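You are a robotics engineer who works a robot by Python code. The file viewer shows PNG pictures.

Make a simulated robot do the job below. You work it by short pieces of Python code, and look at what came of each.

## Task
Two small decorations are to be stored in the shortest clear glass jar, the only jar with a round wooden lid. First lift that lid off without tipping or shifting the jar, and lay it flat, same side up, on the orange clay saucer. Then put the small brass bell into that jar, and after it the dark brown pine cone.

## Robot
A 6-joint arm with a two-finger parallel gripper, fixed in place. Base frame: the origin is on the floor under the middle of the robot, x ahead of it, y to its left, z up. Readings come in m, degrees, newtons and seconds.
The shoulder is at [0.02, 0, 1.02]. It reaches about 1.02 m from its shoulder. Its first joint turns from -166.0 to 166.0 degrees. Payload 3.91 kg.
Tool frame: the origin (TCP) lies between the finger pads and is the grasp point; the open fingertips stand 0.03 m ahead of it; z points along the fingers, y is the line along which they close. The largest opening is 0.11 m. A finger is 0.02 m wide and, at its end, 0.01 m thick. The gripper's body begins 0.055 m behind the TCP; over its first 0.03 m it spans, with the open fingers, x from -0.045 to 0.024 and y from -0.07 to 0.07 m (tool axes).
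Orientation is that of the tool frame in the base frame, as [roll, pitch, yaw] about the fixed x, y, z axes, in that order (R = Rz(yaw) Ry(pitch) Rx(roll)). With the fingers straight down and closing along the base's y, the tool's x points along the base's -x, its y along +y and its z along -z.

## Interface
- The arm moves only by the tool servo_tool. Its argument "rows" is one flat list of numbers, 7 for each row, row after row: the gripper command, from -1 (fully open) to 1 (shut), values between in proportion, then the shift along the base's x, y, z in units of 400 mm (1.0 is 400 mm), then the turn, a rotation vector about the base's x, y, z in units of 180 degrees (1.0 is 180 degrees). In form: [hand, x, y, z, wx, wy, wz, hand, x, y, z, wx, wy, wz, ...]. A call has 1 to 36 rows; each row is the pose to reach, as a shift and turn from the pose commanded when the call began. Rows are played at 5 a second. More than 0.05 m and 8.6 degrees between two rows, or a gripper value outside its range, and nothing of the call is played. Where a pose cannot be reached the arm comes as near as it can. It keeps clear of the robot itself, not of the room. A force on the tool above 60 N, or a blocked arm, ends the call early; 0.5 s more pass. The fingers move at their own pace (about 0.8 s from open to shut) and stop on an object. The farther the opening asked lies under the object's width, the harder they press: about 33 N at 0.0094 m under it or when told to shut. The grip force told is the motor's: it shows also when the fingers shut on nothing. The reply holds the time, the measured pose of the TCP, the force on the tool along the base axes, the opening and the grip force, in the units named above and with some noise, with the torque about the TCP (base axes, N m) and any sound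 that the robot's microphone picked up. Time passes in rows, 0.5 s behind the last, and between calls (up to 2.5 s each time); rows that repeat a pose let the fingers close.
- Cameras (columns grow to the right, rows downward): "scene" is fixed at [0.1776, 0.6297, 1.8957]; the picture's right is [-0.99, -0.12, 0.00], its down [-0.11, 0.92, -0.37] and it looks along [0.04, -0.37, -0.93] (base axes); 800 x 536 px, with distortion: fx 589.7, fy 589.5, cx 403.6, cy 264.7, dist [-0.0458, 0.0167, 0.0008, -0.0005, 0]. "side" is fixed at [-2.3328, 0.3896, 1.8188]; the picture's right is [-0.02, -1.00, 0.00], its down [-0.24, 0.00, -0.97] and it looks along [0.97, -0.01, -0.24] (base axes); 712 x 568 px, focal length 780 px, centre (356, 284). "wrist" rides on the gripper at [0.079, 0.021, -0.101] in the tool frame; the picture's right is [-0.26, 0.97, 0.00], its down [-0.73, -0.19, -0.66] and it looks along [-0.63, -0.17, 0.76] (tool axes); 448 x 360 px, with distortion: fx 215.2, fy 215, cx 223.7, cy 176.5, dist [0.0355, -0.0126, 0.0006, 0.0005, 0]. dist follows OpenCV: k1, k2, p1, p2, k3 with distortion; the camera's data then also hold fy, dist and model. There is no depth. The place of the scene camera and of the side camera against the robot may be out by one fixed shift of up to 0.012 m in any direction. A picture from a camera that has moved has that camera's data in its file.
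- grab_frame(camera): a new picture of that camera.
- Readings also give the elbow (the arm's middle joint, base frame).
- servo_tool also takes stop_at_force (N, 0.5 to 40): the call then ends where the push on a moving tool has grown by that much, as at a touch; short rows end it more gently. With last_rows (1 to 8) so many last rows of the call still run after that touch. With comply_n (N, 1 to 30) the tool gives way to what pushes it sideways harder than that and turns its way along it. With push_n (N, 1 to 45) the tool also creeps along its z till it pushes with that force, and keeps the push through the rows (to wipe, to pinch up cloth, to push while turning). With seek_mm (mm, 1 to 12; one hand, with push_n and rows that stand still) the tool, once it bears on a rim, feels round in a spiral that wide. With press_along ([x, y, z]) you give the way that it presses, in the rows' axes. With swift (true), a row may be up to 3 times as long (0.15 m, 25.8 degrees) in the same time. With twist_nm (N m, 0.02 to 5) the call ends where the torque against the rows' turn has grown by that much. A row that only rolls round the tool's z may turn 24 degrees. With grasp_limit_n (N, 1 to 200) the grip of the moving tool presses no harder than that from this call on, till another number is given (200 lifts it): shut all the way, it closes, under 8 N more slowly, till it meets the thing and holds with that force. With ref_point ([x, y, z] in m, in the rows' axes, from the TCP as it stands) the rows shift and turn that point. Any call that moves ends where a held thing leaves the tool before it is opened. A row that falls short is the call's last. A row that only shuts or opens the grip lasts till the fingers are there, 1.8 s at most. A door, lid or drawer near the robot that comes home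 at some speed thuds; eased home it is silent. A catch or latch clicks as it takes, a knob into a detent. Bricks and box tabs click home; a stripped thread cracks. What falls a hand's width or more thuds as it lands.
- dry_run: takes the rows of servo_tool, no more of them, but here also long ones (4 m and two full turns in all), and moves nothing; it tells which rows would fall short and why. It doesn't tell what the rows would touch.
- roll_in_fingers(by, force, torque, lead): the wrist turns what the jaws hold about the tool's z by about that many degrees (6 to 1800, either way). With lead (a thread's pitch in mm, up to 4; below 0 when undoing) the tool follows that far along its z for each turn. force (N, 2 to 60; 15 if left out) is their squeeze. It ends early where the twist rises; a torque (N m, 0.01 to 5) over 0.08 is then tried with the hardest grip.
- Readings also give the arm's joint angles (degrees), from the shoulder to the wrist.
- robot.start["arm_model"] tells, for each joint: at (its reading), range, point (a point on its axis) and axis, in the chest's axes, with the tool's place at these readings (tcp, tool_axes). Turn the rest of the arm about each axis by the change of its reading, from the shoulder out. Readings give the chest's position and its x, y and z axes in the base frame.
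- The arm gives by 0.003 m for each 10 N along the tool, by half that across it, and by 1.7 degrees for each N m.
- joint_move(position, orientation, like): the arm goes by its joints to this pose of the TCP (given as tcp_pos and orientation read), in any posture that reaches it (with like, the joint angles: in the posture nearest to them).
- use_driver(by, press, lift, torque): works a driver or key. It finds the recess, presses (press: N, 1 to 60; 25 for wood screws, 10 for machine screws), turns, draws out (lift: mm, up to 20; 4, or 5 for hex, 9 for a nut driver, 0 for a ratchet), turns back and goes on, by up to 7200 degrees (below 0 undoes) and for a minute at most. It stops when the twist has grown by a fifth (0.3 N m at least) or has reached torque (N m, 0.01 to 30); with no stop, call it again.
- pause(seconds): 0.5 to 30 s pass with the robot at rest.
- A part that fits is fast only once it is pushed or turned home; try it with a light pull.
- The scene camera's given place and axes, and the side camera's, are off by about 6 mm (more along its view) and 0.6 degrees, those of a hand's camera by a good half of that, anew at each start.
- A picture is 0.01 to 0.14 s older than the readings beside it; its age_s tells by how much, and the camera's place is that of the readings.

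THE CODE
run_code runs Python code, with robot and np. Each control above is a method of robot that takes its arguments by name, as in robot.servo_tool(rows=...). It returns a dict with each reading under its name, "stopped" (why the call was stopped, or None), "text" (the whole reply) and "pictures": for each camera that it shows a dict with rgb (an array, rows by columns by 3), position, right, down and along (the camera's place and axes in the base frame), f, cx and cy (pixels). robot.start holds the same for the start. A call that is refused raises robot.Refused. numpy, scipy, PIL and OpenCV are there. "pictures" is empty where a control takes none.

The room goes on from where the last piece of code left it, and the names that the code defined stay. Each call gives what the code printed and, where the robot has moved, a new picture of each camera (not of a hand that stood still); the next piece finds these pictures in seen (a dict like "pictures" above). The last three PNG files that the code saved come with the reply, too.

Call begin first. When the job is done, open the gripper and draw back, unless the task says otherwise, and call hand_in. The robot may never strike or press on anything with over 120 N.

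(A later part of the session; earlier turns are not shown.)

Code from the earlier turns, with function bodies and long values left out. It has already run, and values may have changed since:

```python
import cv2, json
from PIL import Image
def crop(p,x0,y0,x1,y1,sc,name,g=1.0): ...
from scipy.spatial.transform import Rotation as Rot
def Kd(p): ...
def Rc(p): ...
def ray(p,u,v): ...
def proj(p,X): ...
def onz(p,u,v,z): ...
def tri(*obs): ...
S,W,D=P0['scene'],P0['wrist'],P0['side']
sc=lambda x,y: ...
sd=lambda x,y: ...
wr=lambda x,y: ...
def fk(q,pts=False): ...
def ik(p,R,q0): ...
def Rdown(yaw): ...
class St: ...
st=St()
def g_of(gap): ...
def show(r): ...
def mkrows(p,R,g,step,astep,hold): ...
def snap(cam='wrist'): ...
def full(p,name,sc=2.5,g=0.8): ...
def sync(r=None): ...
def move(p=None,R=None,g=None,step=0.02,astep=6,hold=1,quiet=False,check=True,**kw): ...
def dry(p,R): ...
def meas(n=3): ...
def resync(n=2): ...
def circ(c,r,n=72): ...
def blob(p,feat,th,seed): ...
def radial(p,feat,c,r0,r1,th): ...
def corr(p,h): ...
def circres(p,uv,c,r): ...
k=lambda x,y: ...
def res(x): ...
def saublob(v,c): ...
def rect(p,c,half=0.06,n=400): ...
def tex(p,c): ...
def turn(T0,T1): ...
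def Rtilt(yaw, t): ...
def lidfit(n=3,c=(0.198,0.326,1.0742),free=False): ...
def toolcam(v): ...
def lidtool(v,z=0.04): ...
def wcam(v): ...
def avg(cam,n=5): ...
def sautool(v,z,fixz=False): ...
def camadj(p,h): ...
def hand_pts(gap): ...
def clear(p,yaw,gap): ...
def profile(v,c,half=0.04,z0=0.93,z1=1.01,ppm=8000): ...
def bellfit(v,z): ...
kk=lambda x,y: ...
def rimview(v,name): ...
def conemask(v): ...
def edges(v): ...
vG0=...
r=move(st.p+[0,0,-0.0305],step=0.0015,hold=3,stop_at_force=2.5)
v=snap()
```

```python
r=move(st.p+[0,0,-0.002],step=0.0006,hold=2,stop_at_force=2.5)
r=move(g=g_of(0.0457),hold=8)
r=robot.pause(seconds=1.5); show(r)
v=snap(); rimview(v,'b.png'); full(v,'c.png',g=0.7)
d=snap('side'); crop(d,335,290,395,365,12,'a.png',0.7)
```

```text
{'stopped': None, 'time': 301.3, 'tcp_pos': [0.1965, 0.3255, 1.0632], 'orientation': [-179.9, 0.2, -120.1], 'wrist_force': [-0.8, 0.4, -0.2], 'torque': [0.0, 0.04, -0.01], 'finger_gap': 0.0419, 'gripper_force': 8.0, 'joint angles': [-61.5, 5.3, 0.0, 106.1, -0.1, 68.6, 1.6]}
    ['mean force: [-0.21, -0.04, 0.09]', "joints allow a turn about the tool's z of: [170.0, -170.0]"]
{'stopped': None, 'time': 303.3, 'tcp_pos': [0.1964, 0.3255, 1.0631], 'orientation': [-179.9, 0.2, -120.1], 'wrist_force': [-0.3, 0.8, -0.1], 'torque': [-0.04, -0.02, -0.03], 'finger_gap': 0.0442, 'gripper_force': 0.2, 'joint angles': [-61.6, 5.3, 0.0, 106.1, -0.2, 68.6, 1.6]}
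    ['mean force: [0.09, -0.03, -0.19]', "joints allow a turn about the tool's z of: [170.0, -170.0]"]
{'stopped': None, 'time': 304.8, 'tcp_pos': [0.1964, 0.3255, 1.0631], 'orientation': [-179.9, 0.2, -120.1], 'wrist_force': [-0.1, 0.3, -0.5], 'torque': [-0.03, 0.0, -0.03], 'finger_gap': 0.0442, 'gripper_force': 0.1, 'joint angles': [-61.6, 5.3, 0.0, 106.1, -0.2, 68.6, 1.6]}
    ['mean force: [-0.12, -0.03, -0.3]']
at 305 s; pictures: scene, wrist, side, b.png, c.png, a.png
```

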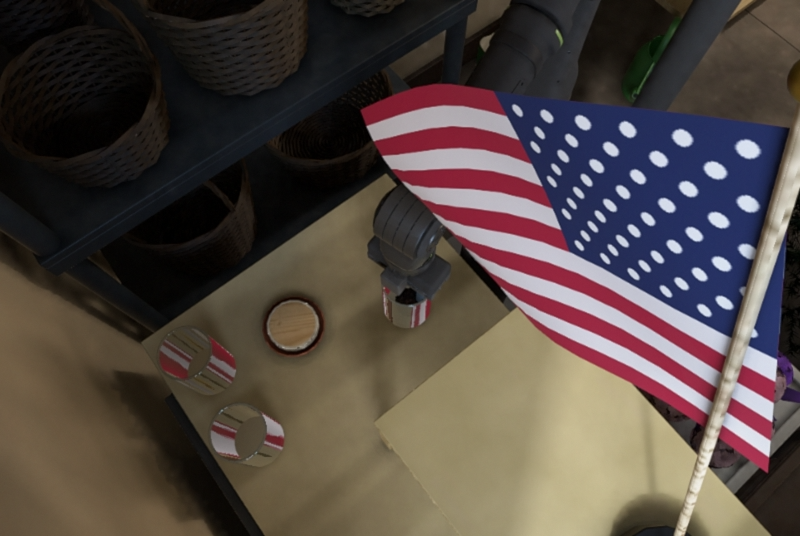

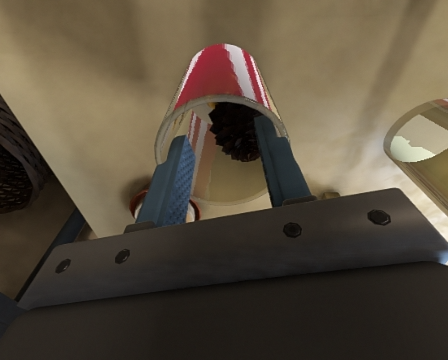

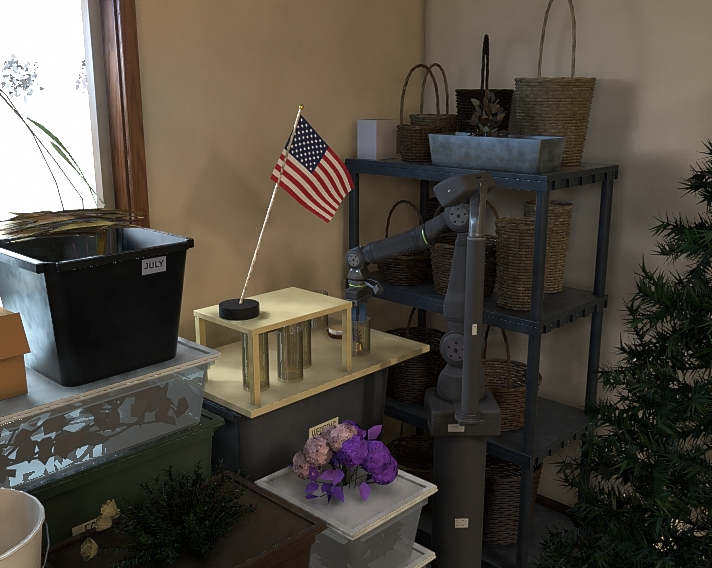

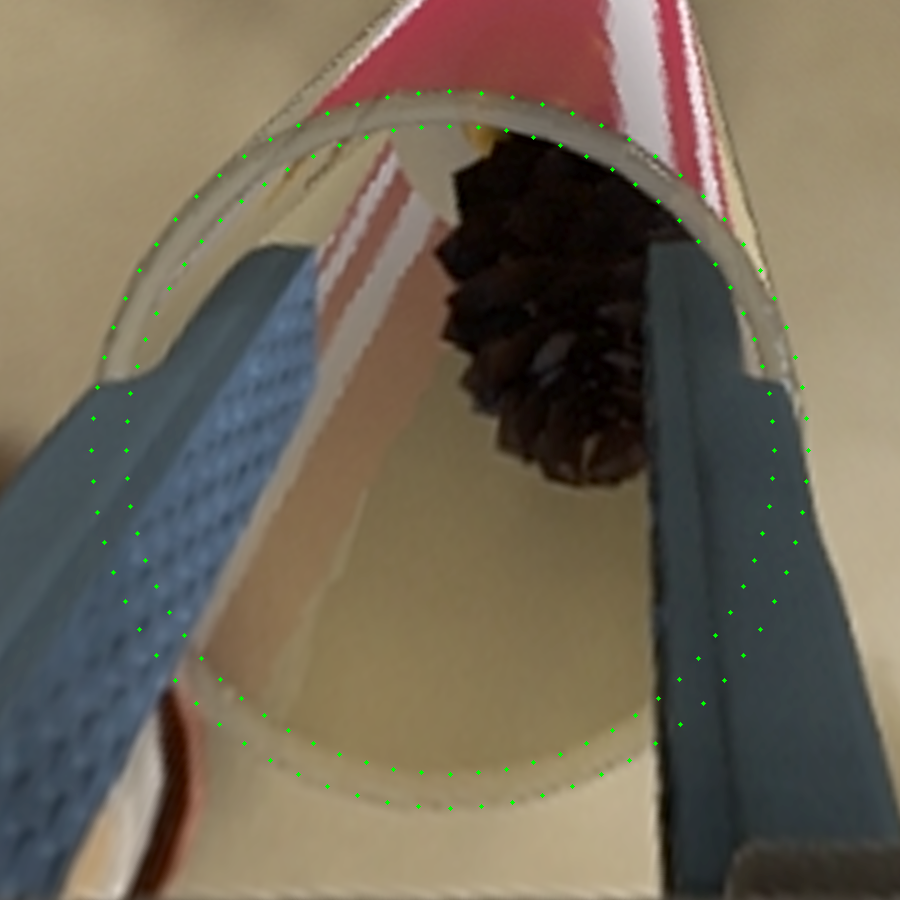

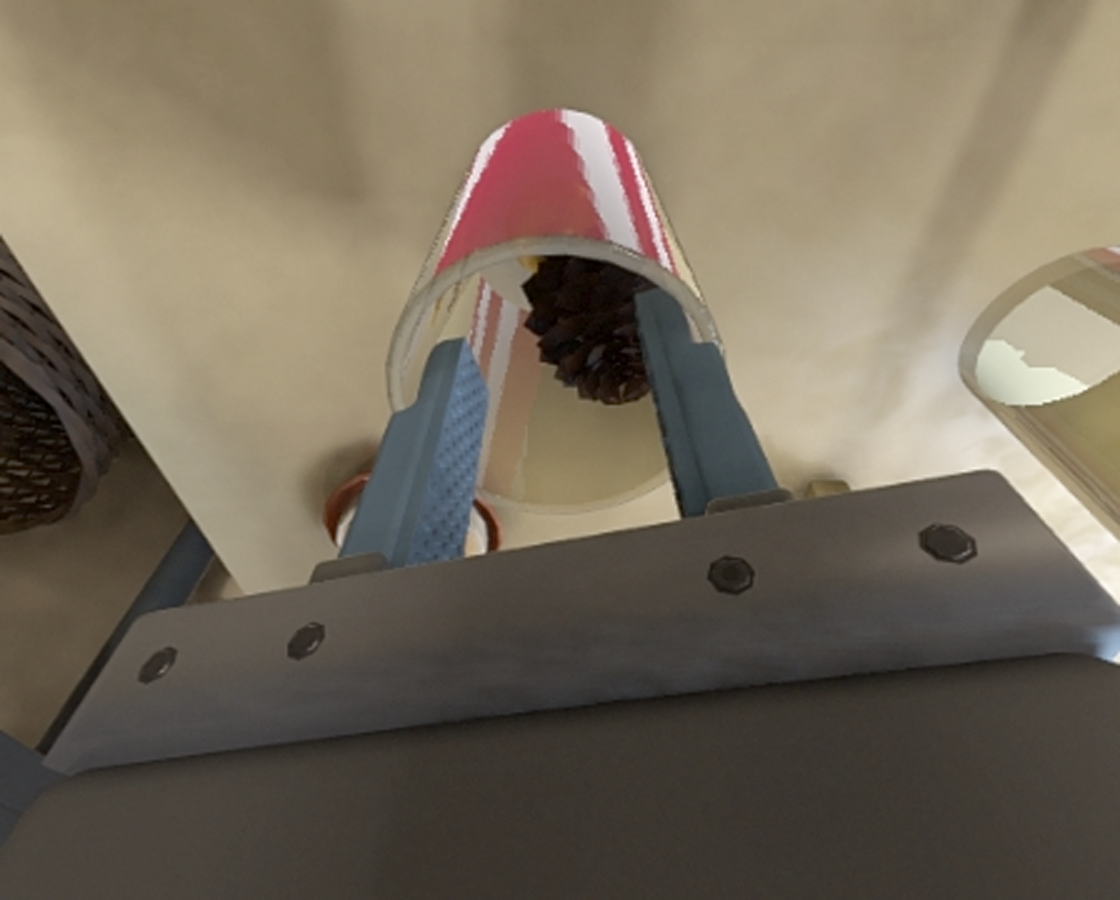

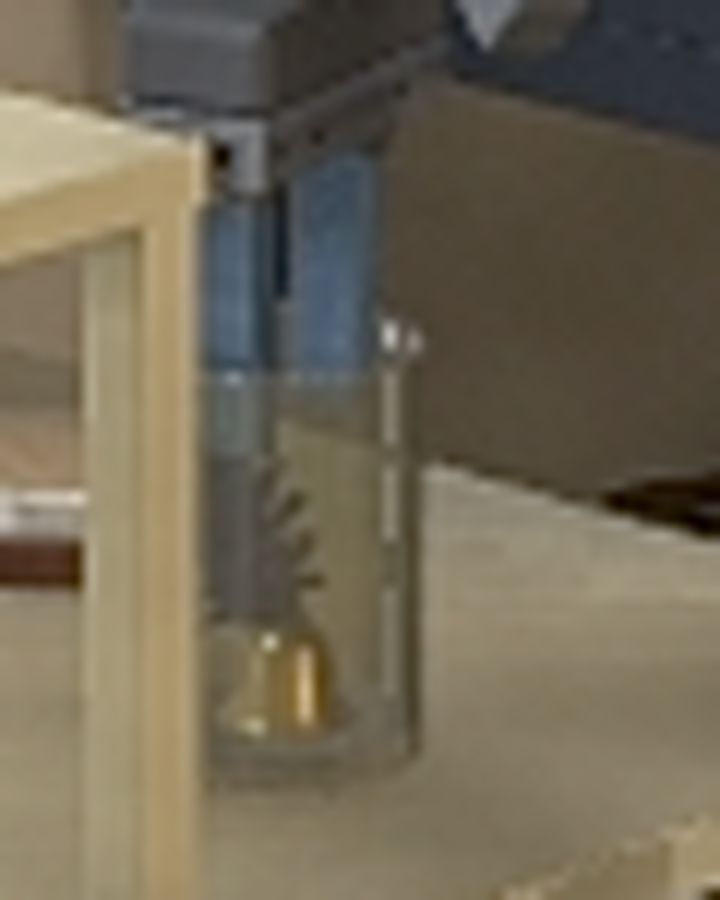

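```python
r=move(g=g_of(0.0402),hold=6)
r=move(st.p+[0,0,0.008],step=0.001,hold=3,stop_at_force=2.2)
v=snap(); rimview(v,'a.png')
if not r['stopped']:
    r=move(st.p+[0,0,0.055],step=0.003,hold=2,stop_at_force=2.5)
    v=snap(); rimview(v,'b.png'); full(v,'c.png',g=0.7)
```

```text
{'stopped': None, 'time': 306.8, 'tcp_pos': [0.1964, 0.3255, 1.0631], 'orientation': [-179.8, 0.2, -120.1], 'wrist_force': [-0.2, 0.2, 0.0], 'torque': [-0.02, 0.03, 0.0], 'finger_gap': 0.0405, 'gripper_force': 0.0, 'joint angles': [-61.6, 5.3, 0.0, 106.1, -0.2, 68.6, 1.6]}
    ['mean force: [-0.06, 0.08, 0.03]', "joints allow a turn about the tool's z of: [170.0, -170.0]"]
{'stopped': None, 'time': 309.8, 'tcp_pos': [0.197, 0.3265, 1.0711], 'orientation': [-179.8, 0.2, -120.1], 'wrist_force': [-1.2, 0.2, -0.4], 'torque': [-0.02, 0.01, 0.01], 'finger_gap': 0.0405, 'gripper_force': 0.0, 'joint angles': [-61.6, 4.8, 0.0, 105.3, -0.2, 69.9, 1.6]}
    ['mean force: [-0.07, 0.01, -0.33]', "joints allow a turn about the tool's z of: [170.0, -170.0]"]
{'stopped': None, 'time': 315.0, 'tcp_pos': [0.1966, 0.326, 1.1277], 'orientation': [-179.8, 0.2, -120.1], 'wrist_force': [-0.1, 0.6, -0.5], 'torque': [0.02, -0.01, 0.01], 'finger_gap': 0.0405, 'gripper_force': 0.0, 'joint angles': [-61.6, 2.0, 0.0, 99.6, -0.2, 78.4, 1.6]}
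    ['mean force: [0.09, 0.04, -0.15]', "joints allow a turn about the tool's z of: [170.0, -170.0]"]
at 315 s; pictures: scene, wrist, side, a.png, b.png, c.png
```

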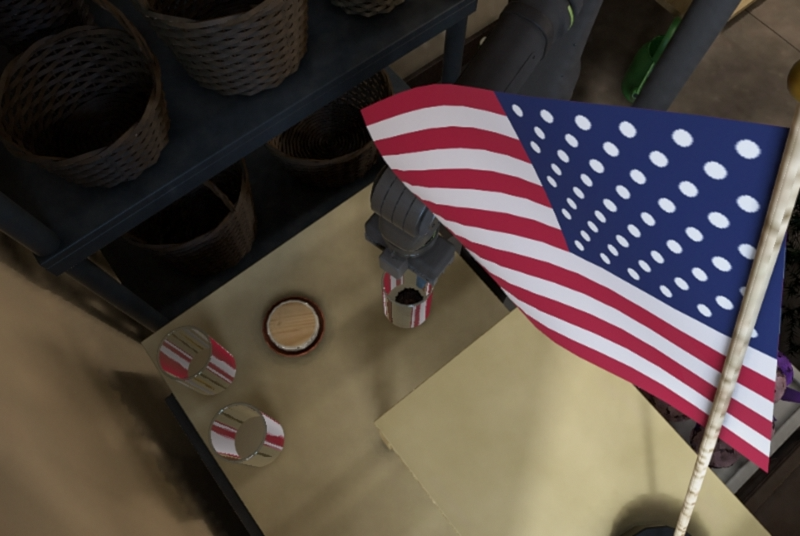

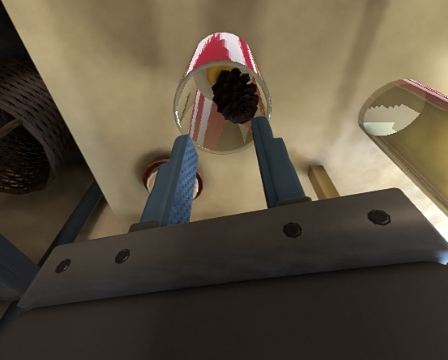

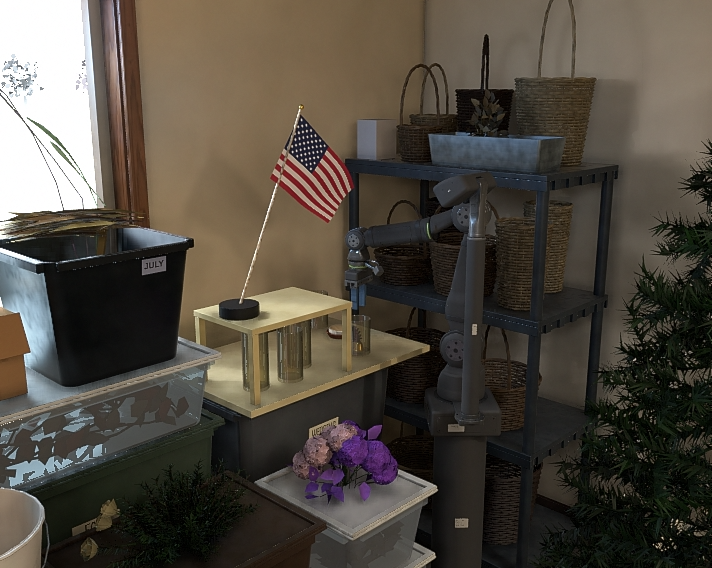

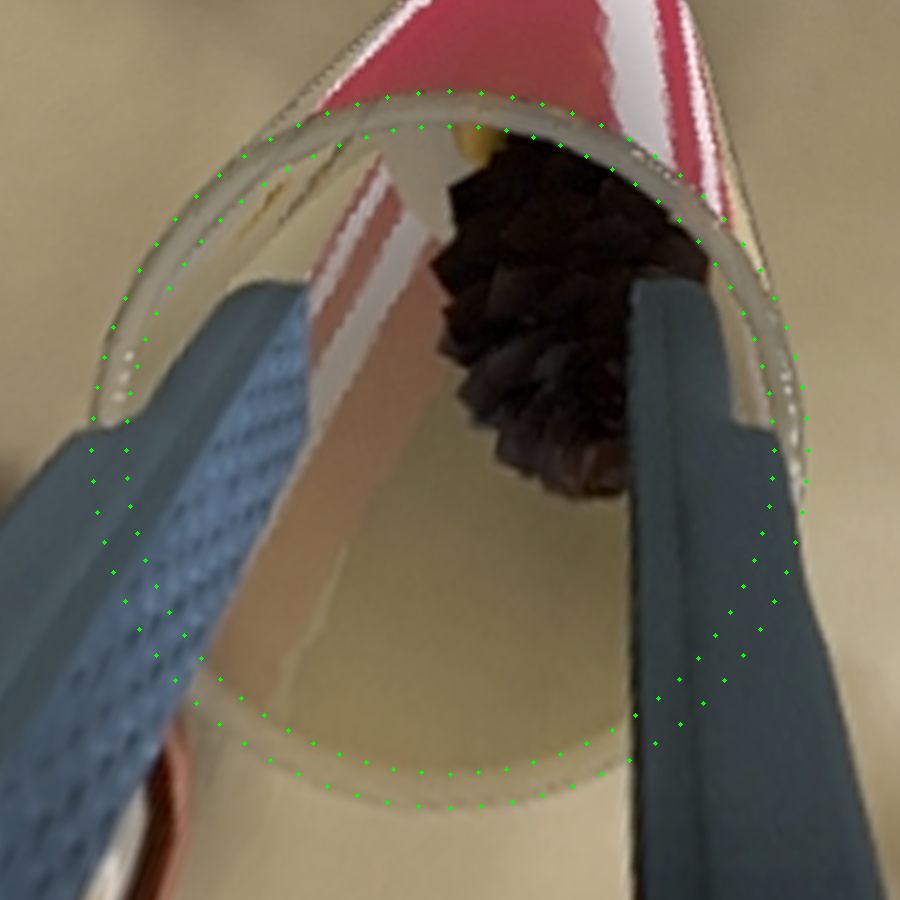

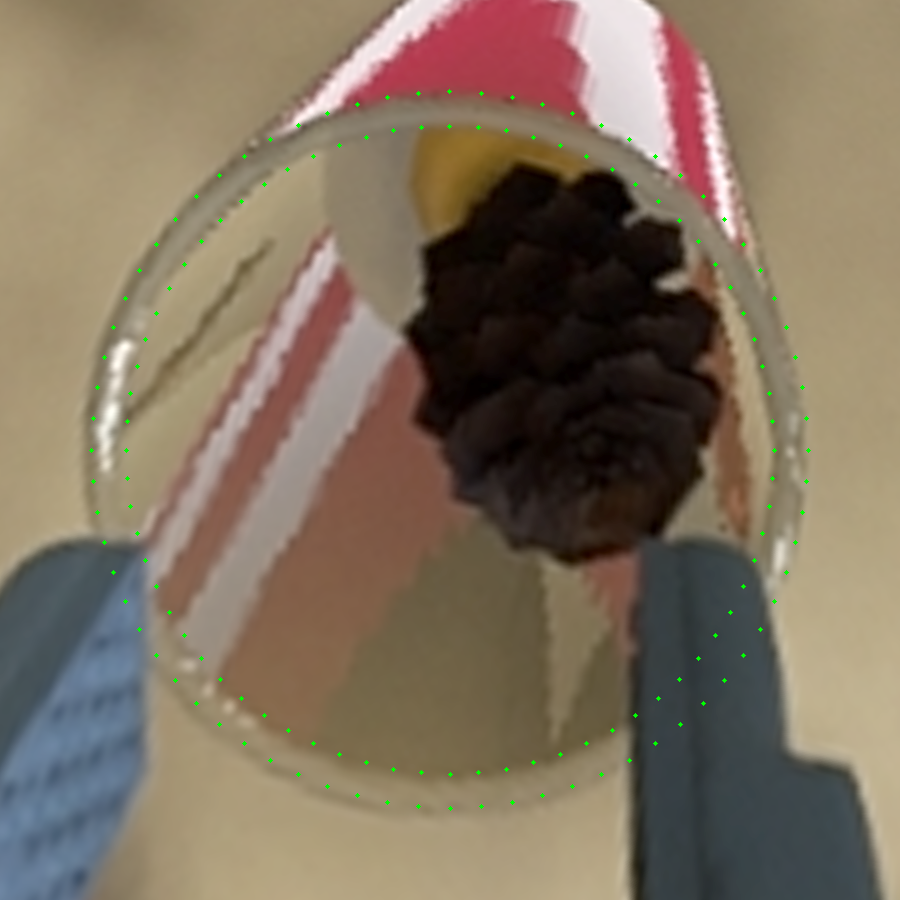

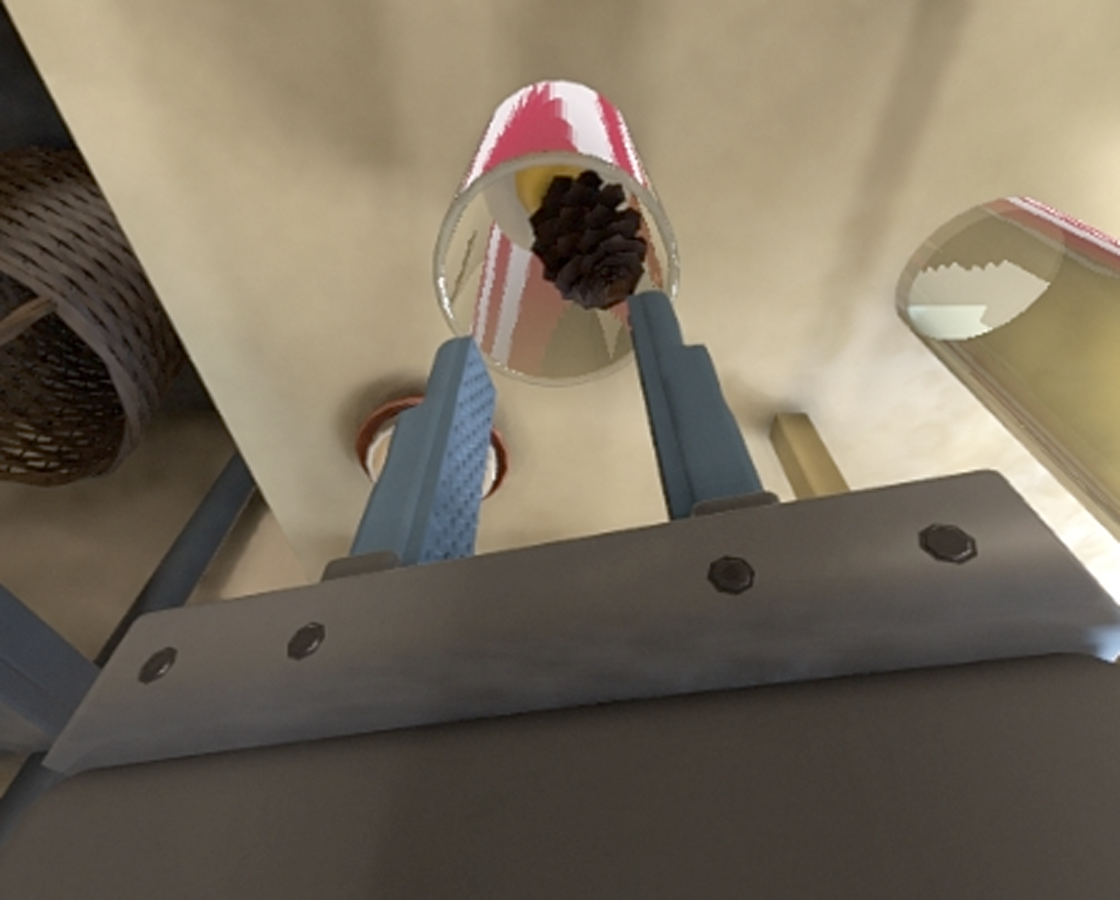

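```python
r=move((0.31,0.275,1.14),240,step=0.012,quiet=True)
r=move(g=-1,hold=5,quiet=True,grasp_limit_n=200)
r=move((0.3204,0.2712,1.2477),180,step=0.012,hold=2)
r=robot.pause(seconds=3)
sE=snap('scene'); dE=snap('side')
A=S['rgb'][170:500,130:480];B=sE['rgb'][170:500,130:480]
df=np.clip(np.abs(A.astype(int)-B.astype(int))*4,0,255).astype(np.uint8)
Image.fromarray(cv2.resize(np.hstack([A,B,df]),None,fx=1.8,fy=1.8,interpolation=cv2.INTER_CUBIC)).save('a.png')
A=D['rgb'][90:430,180:440];B=dE['rgb'][90:430,180:440]
df=np.clip(np.abs(A.astype(int)-B.astype(int))*4,0,255).astype(np.uint8)
Image.fromarray(cv2.resize(np.hstack([A,B,df]),None,fx=2.3,fy=2.3,interpolation=cv2.INTER_CUBIC)).save('b.png')
crop(dE,315,300,385,365,13,'c.png',0.7)
```

```text
{'stopped': None, 'time': 323.8, 'tcp_pos': [0.3211, 0.2705, 1.2459], 'orientation': [-179.9, 0.3, 179.7], 'wrist_force': [0.1, 0.5, 0.0], 'torque': [0.06, -0.01, -0.01], 'finger_gap': 0.11, 'gripper_force': 0.1, 'joint angles': [-42.1, 4.5, 0.0, 79.6, -0.3, 95.7, 42.4]}
    ['mean force: [0.04, 0.22, 0.45]', "joints allow a turn about the tool's z of: [130.0, -210.0]"]
at 327 s; pictures: scene, wrist, side, a.png, b.png, c.png
```

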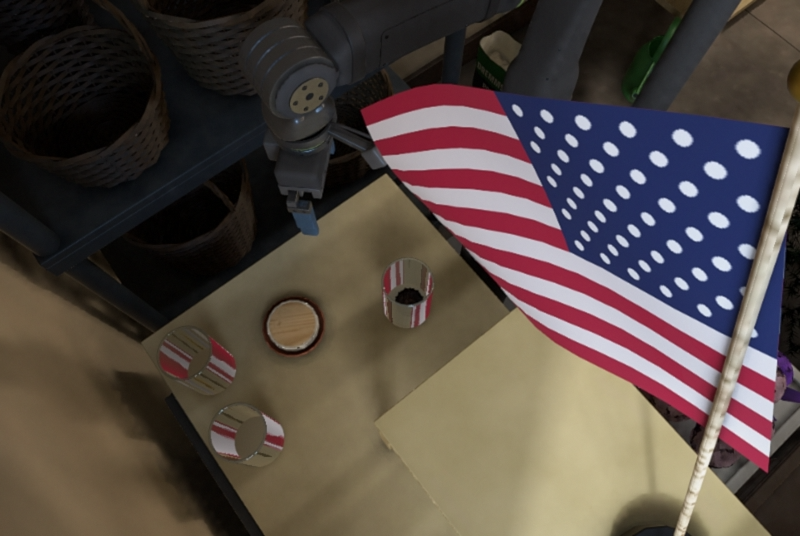

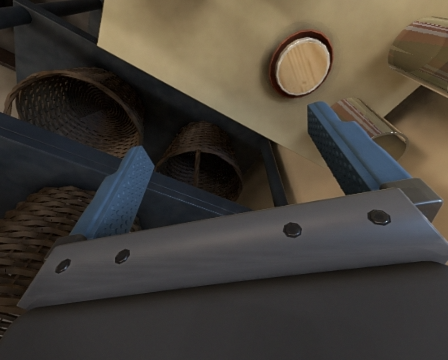

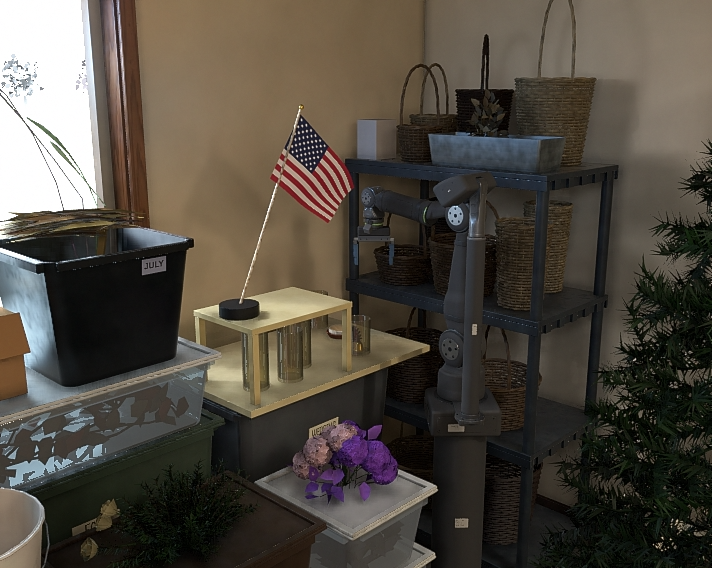

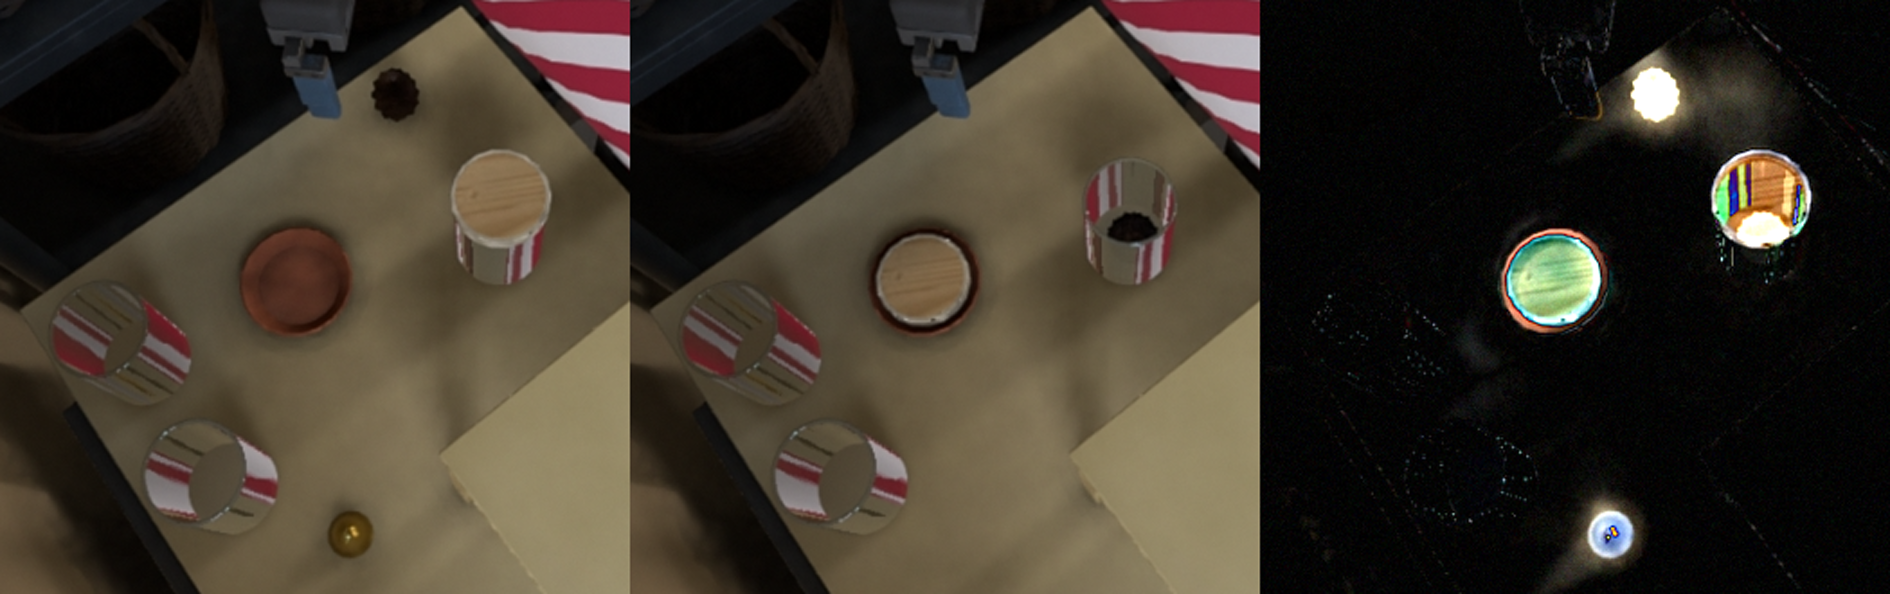

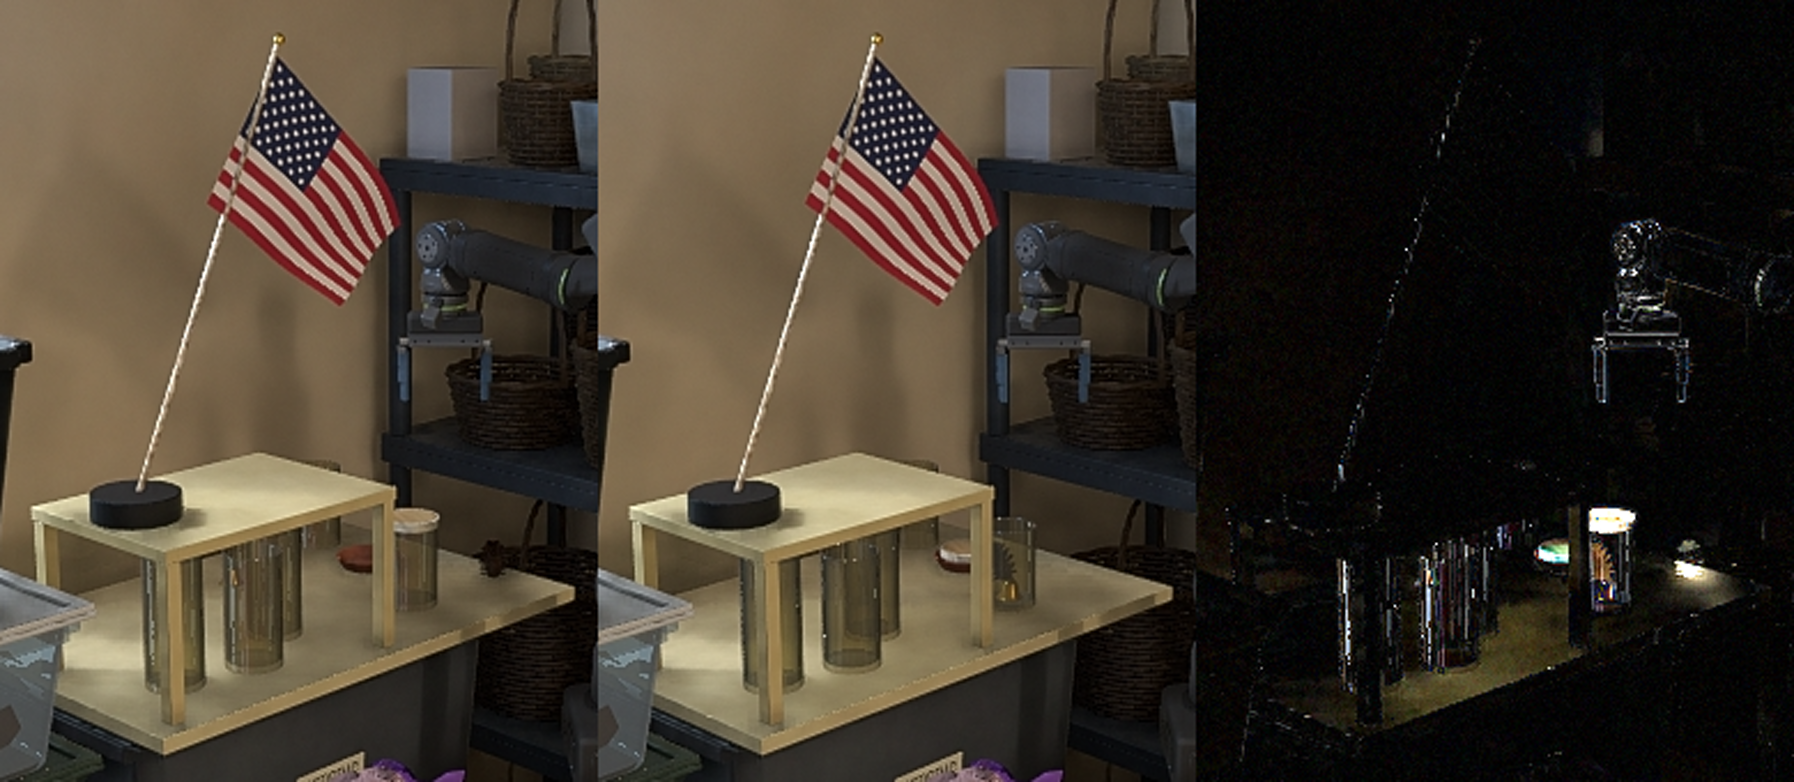

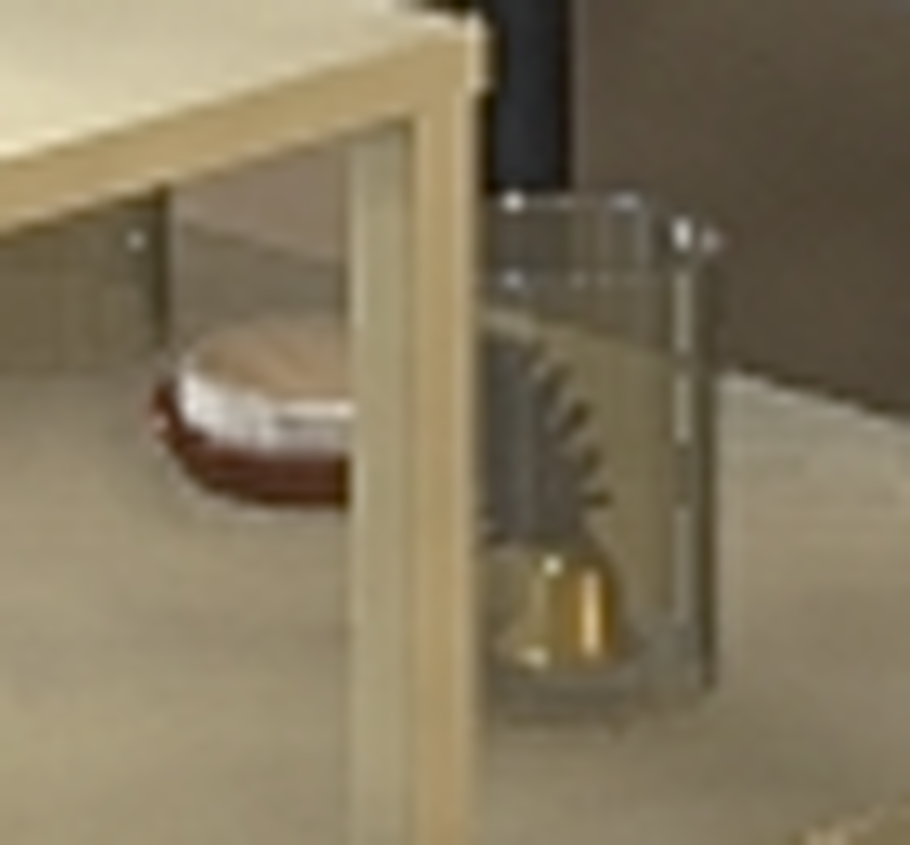

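Request:
hand_in()

```text
Handed in.
```

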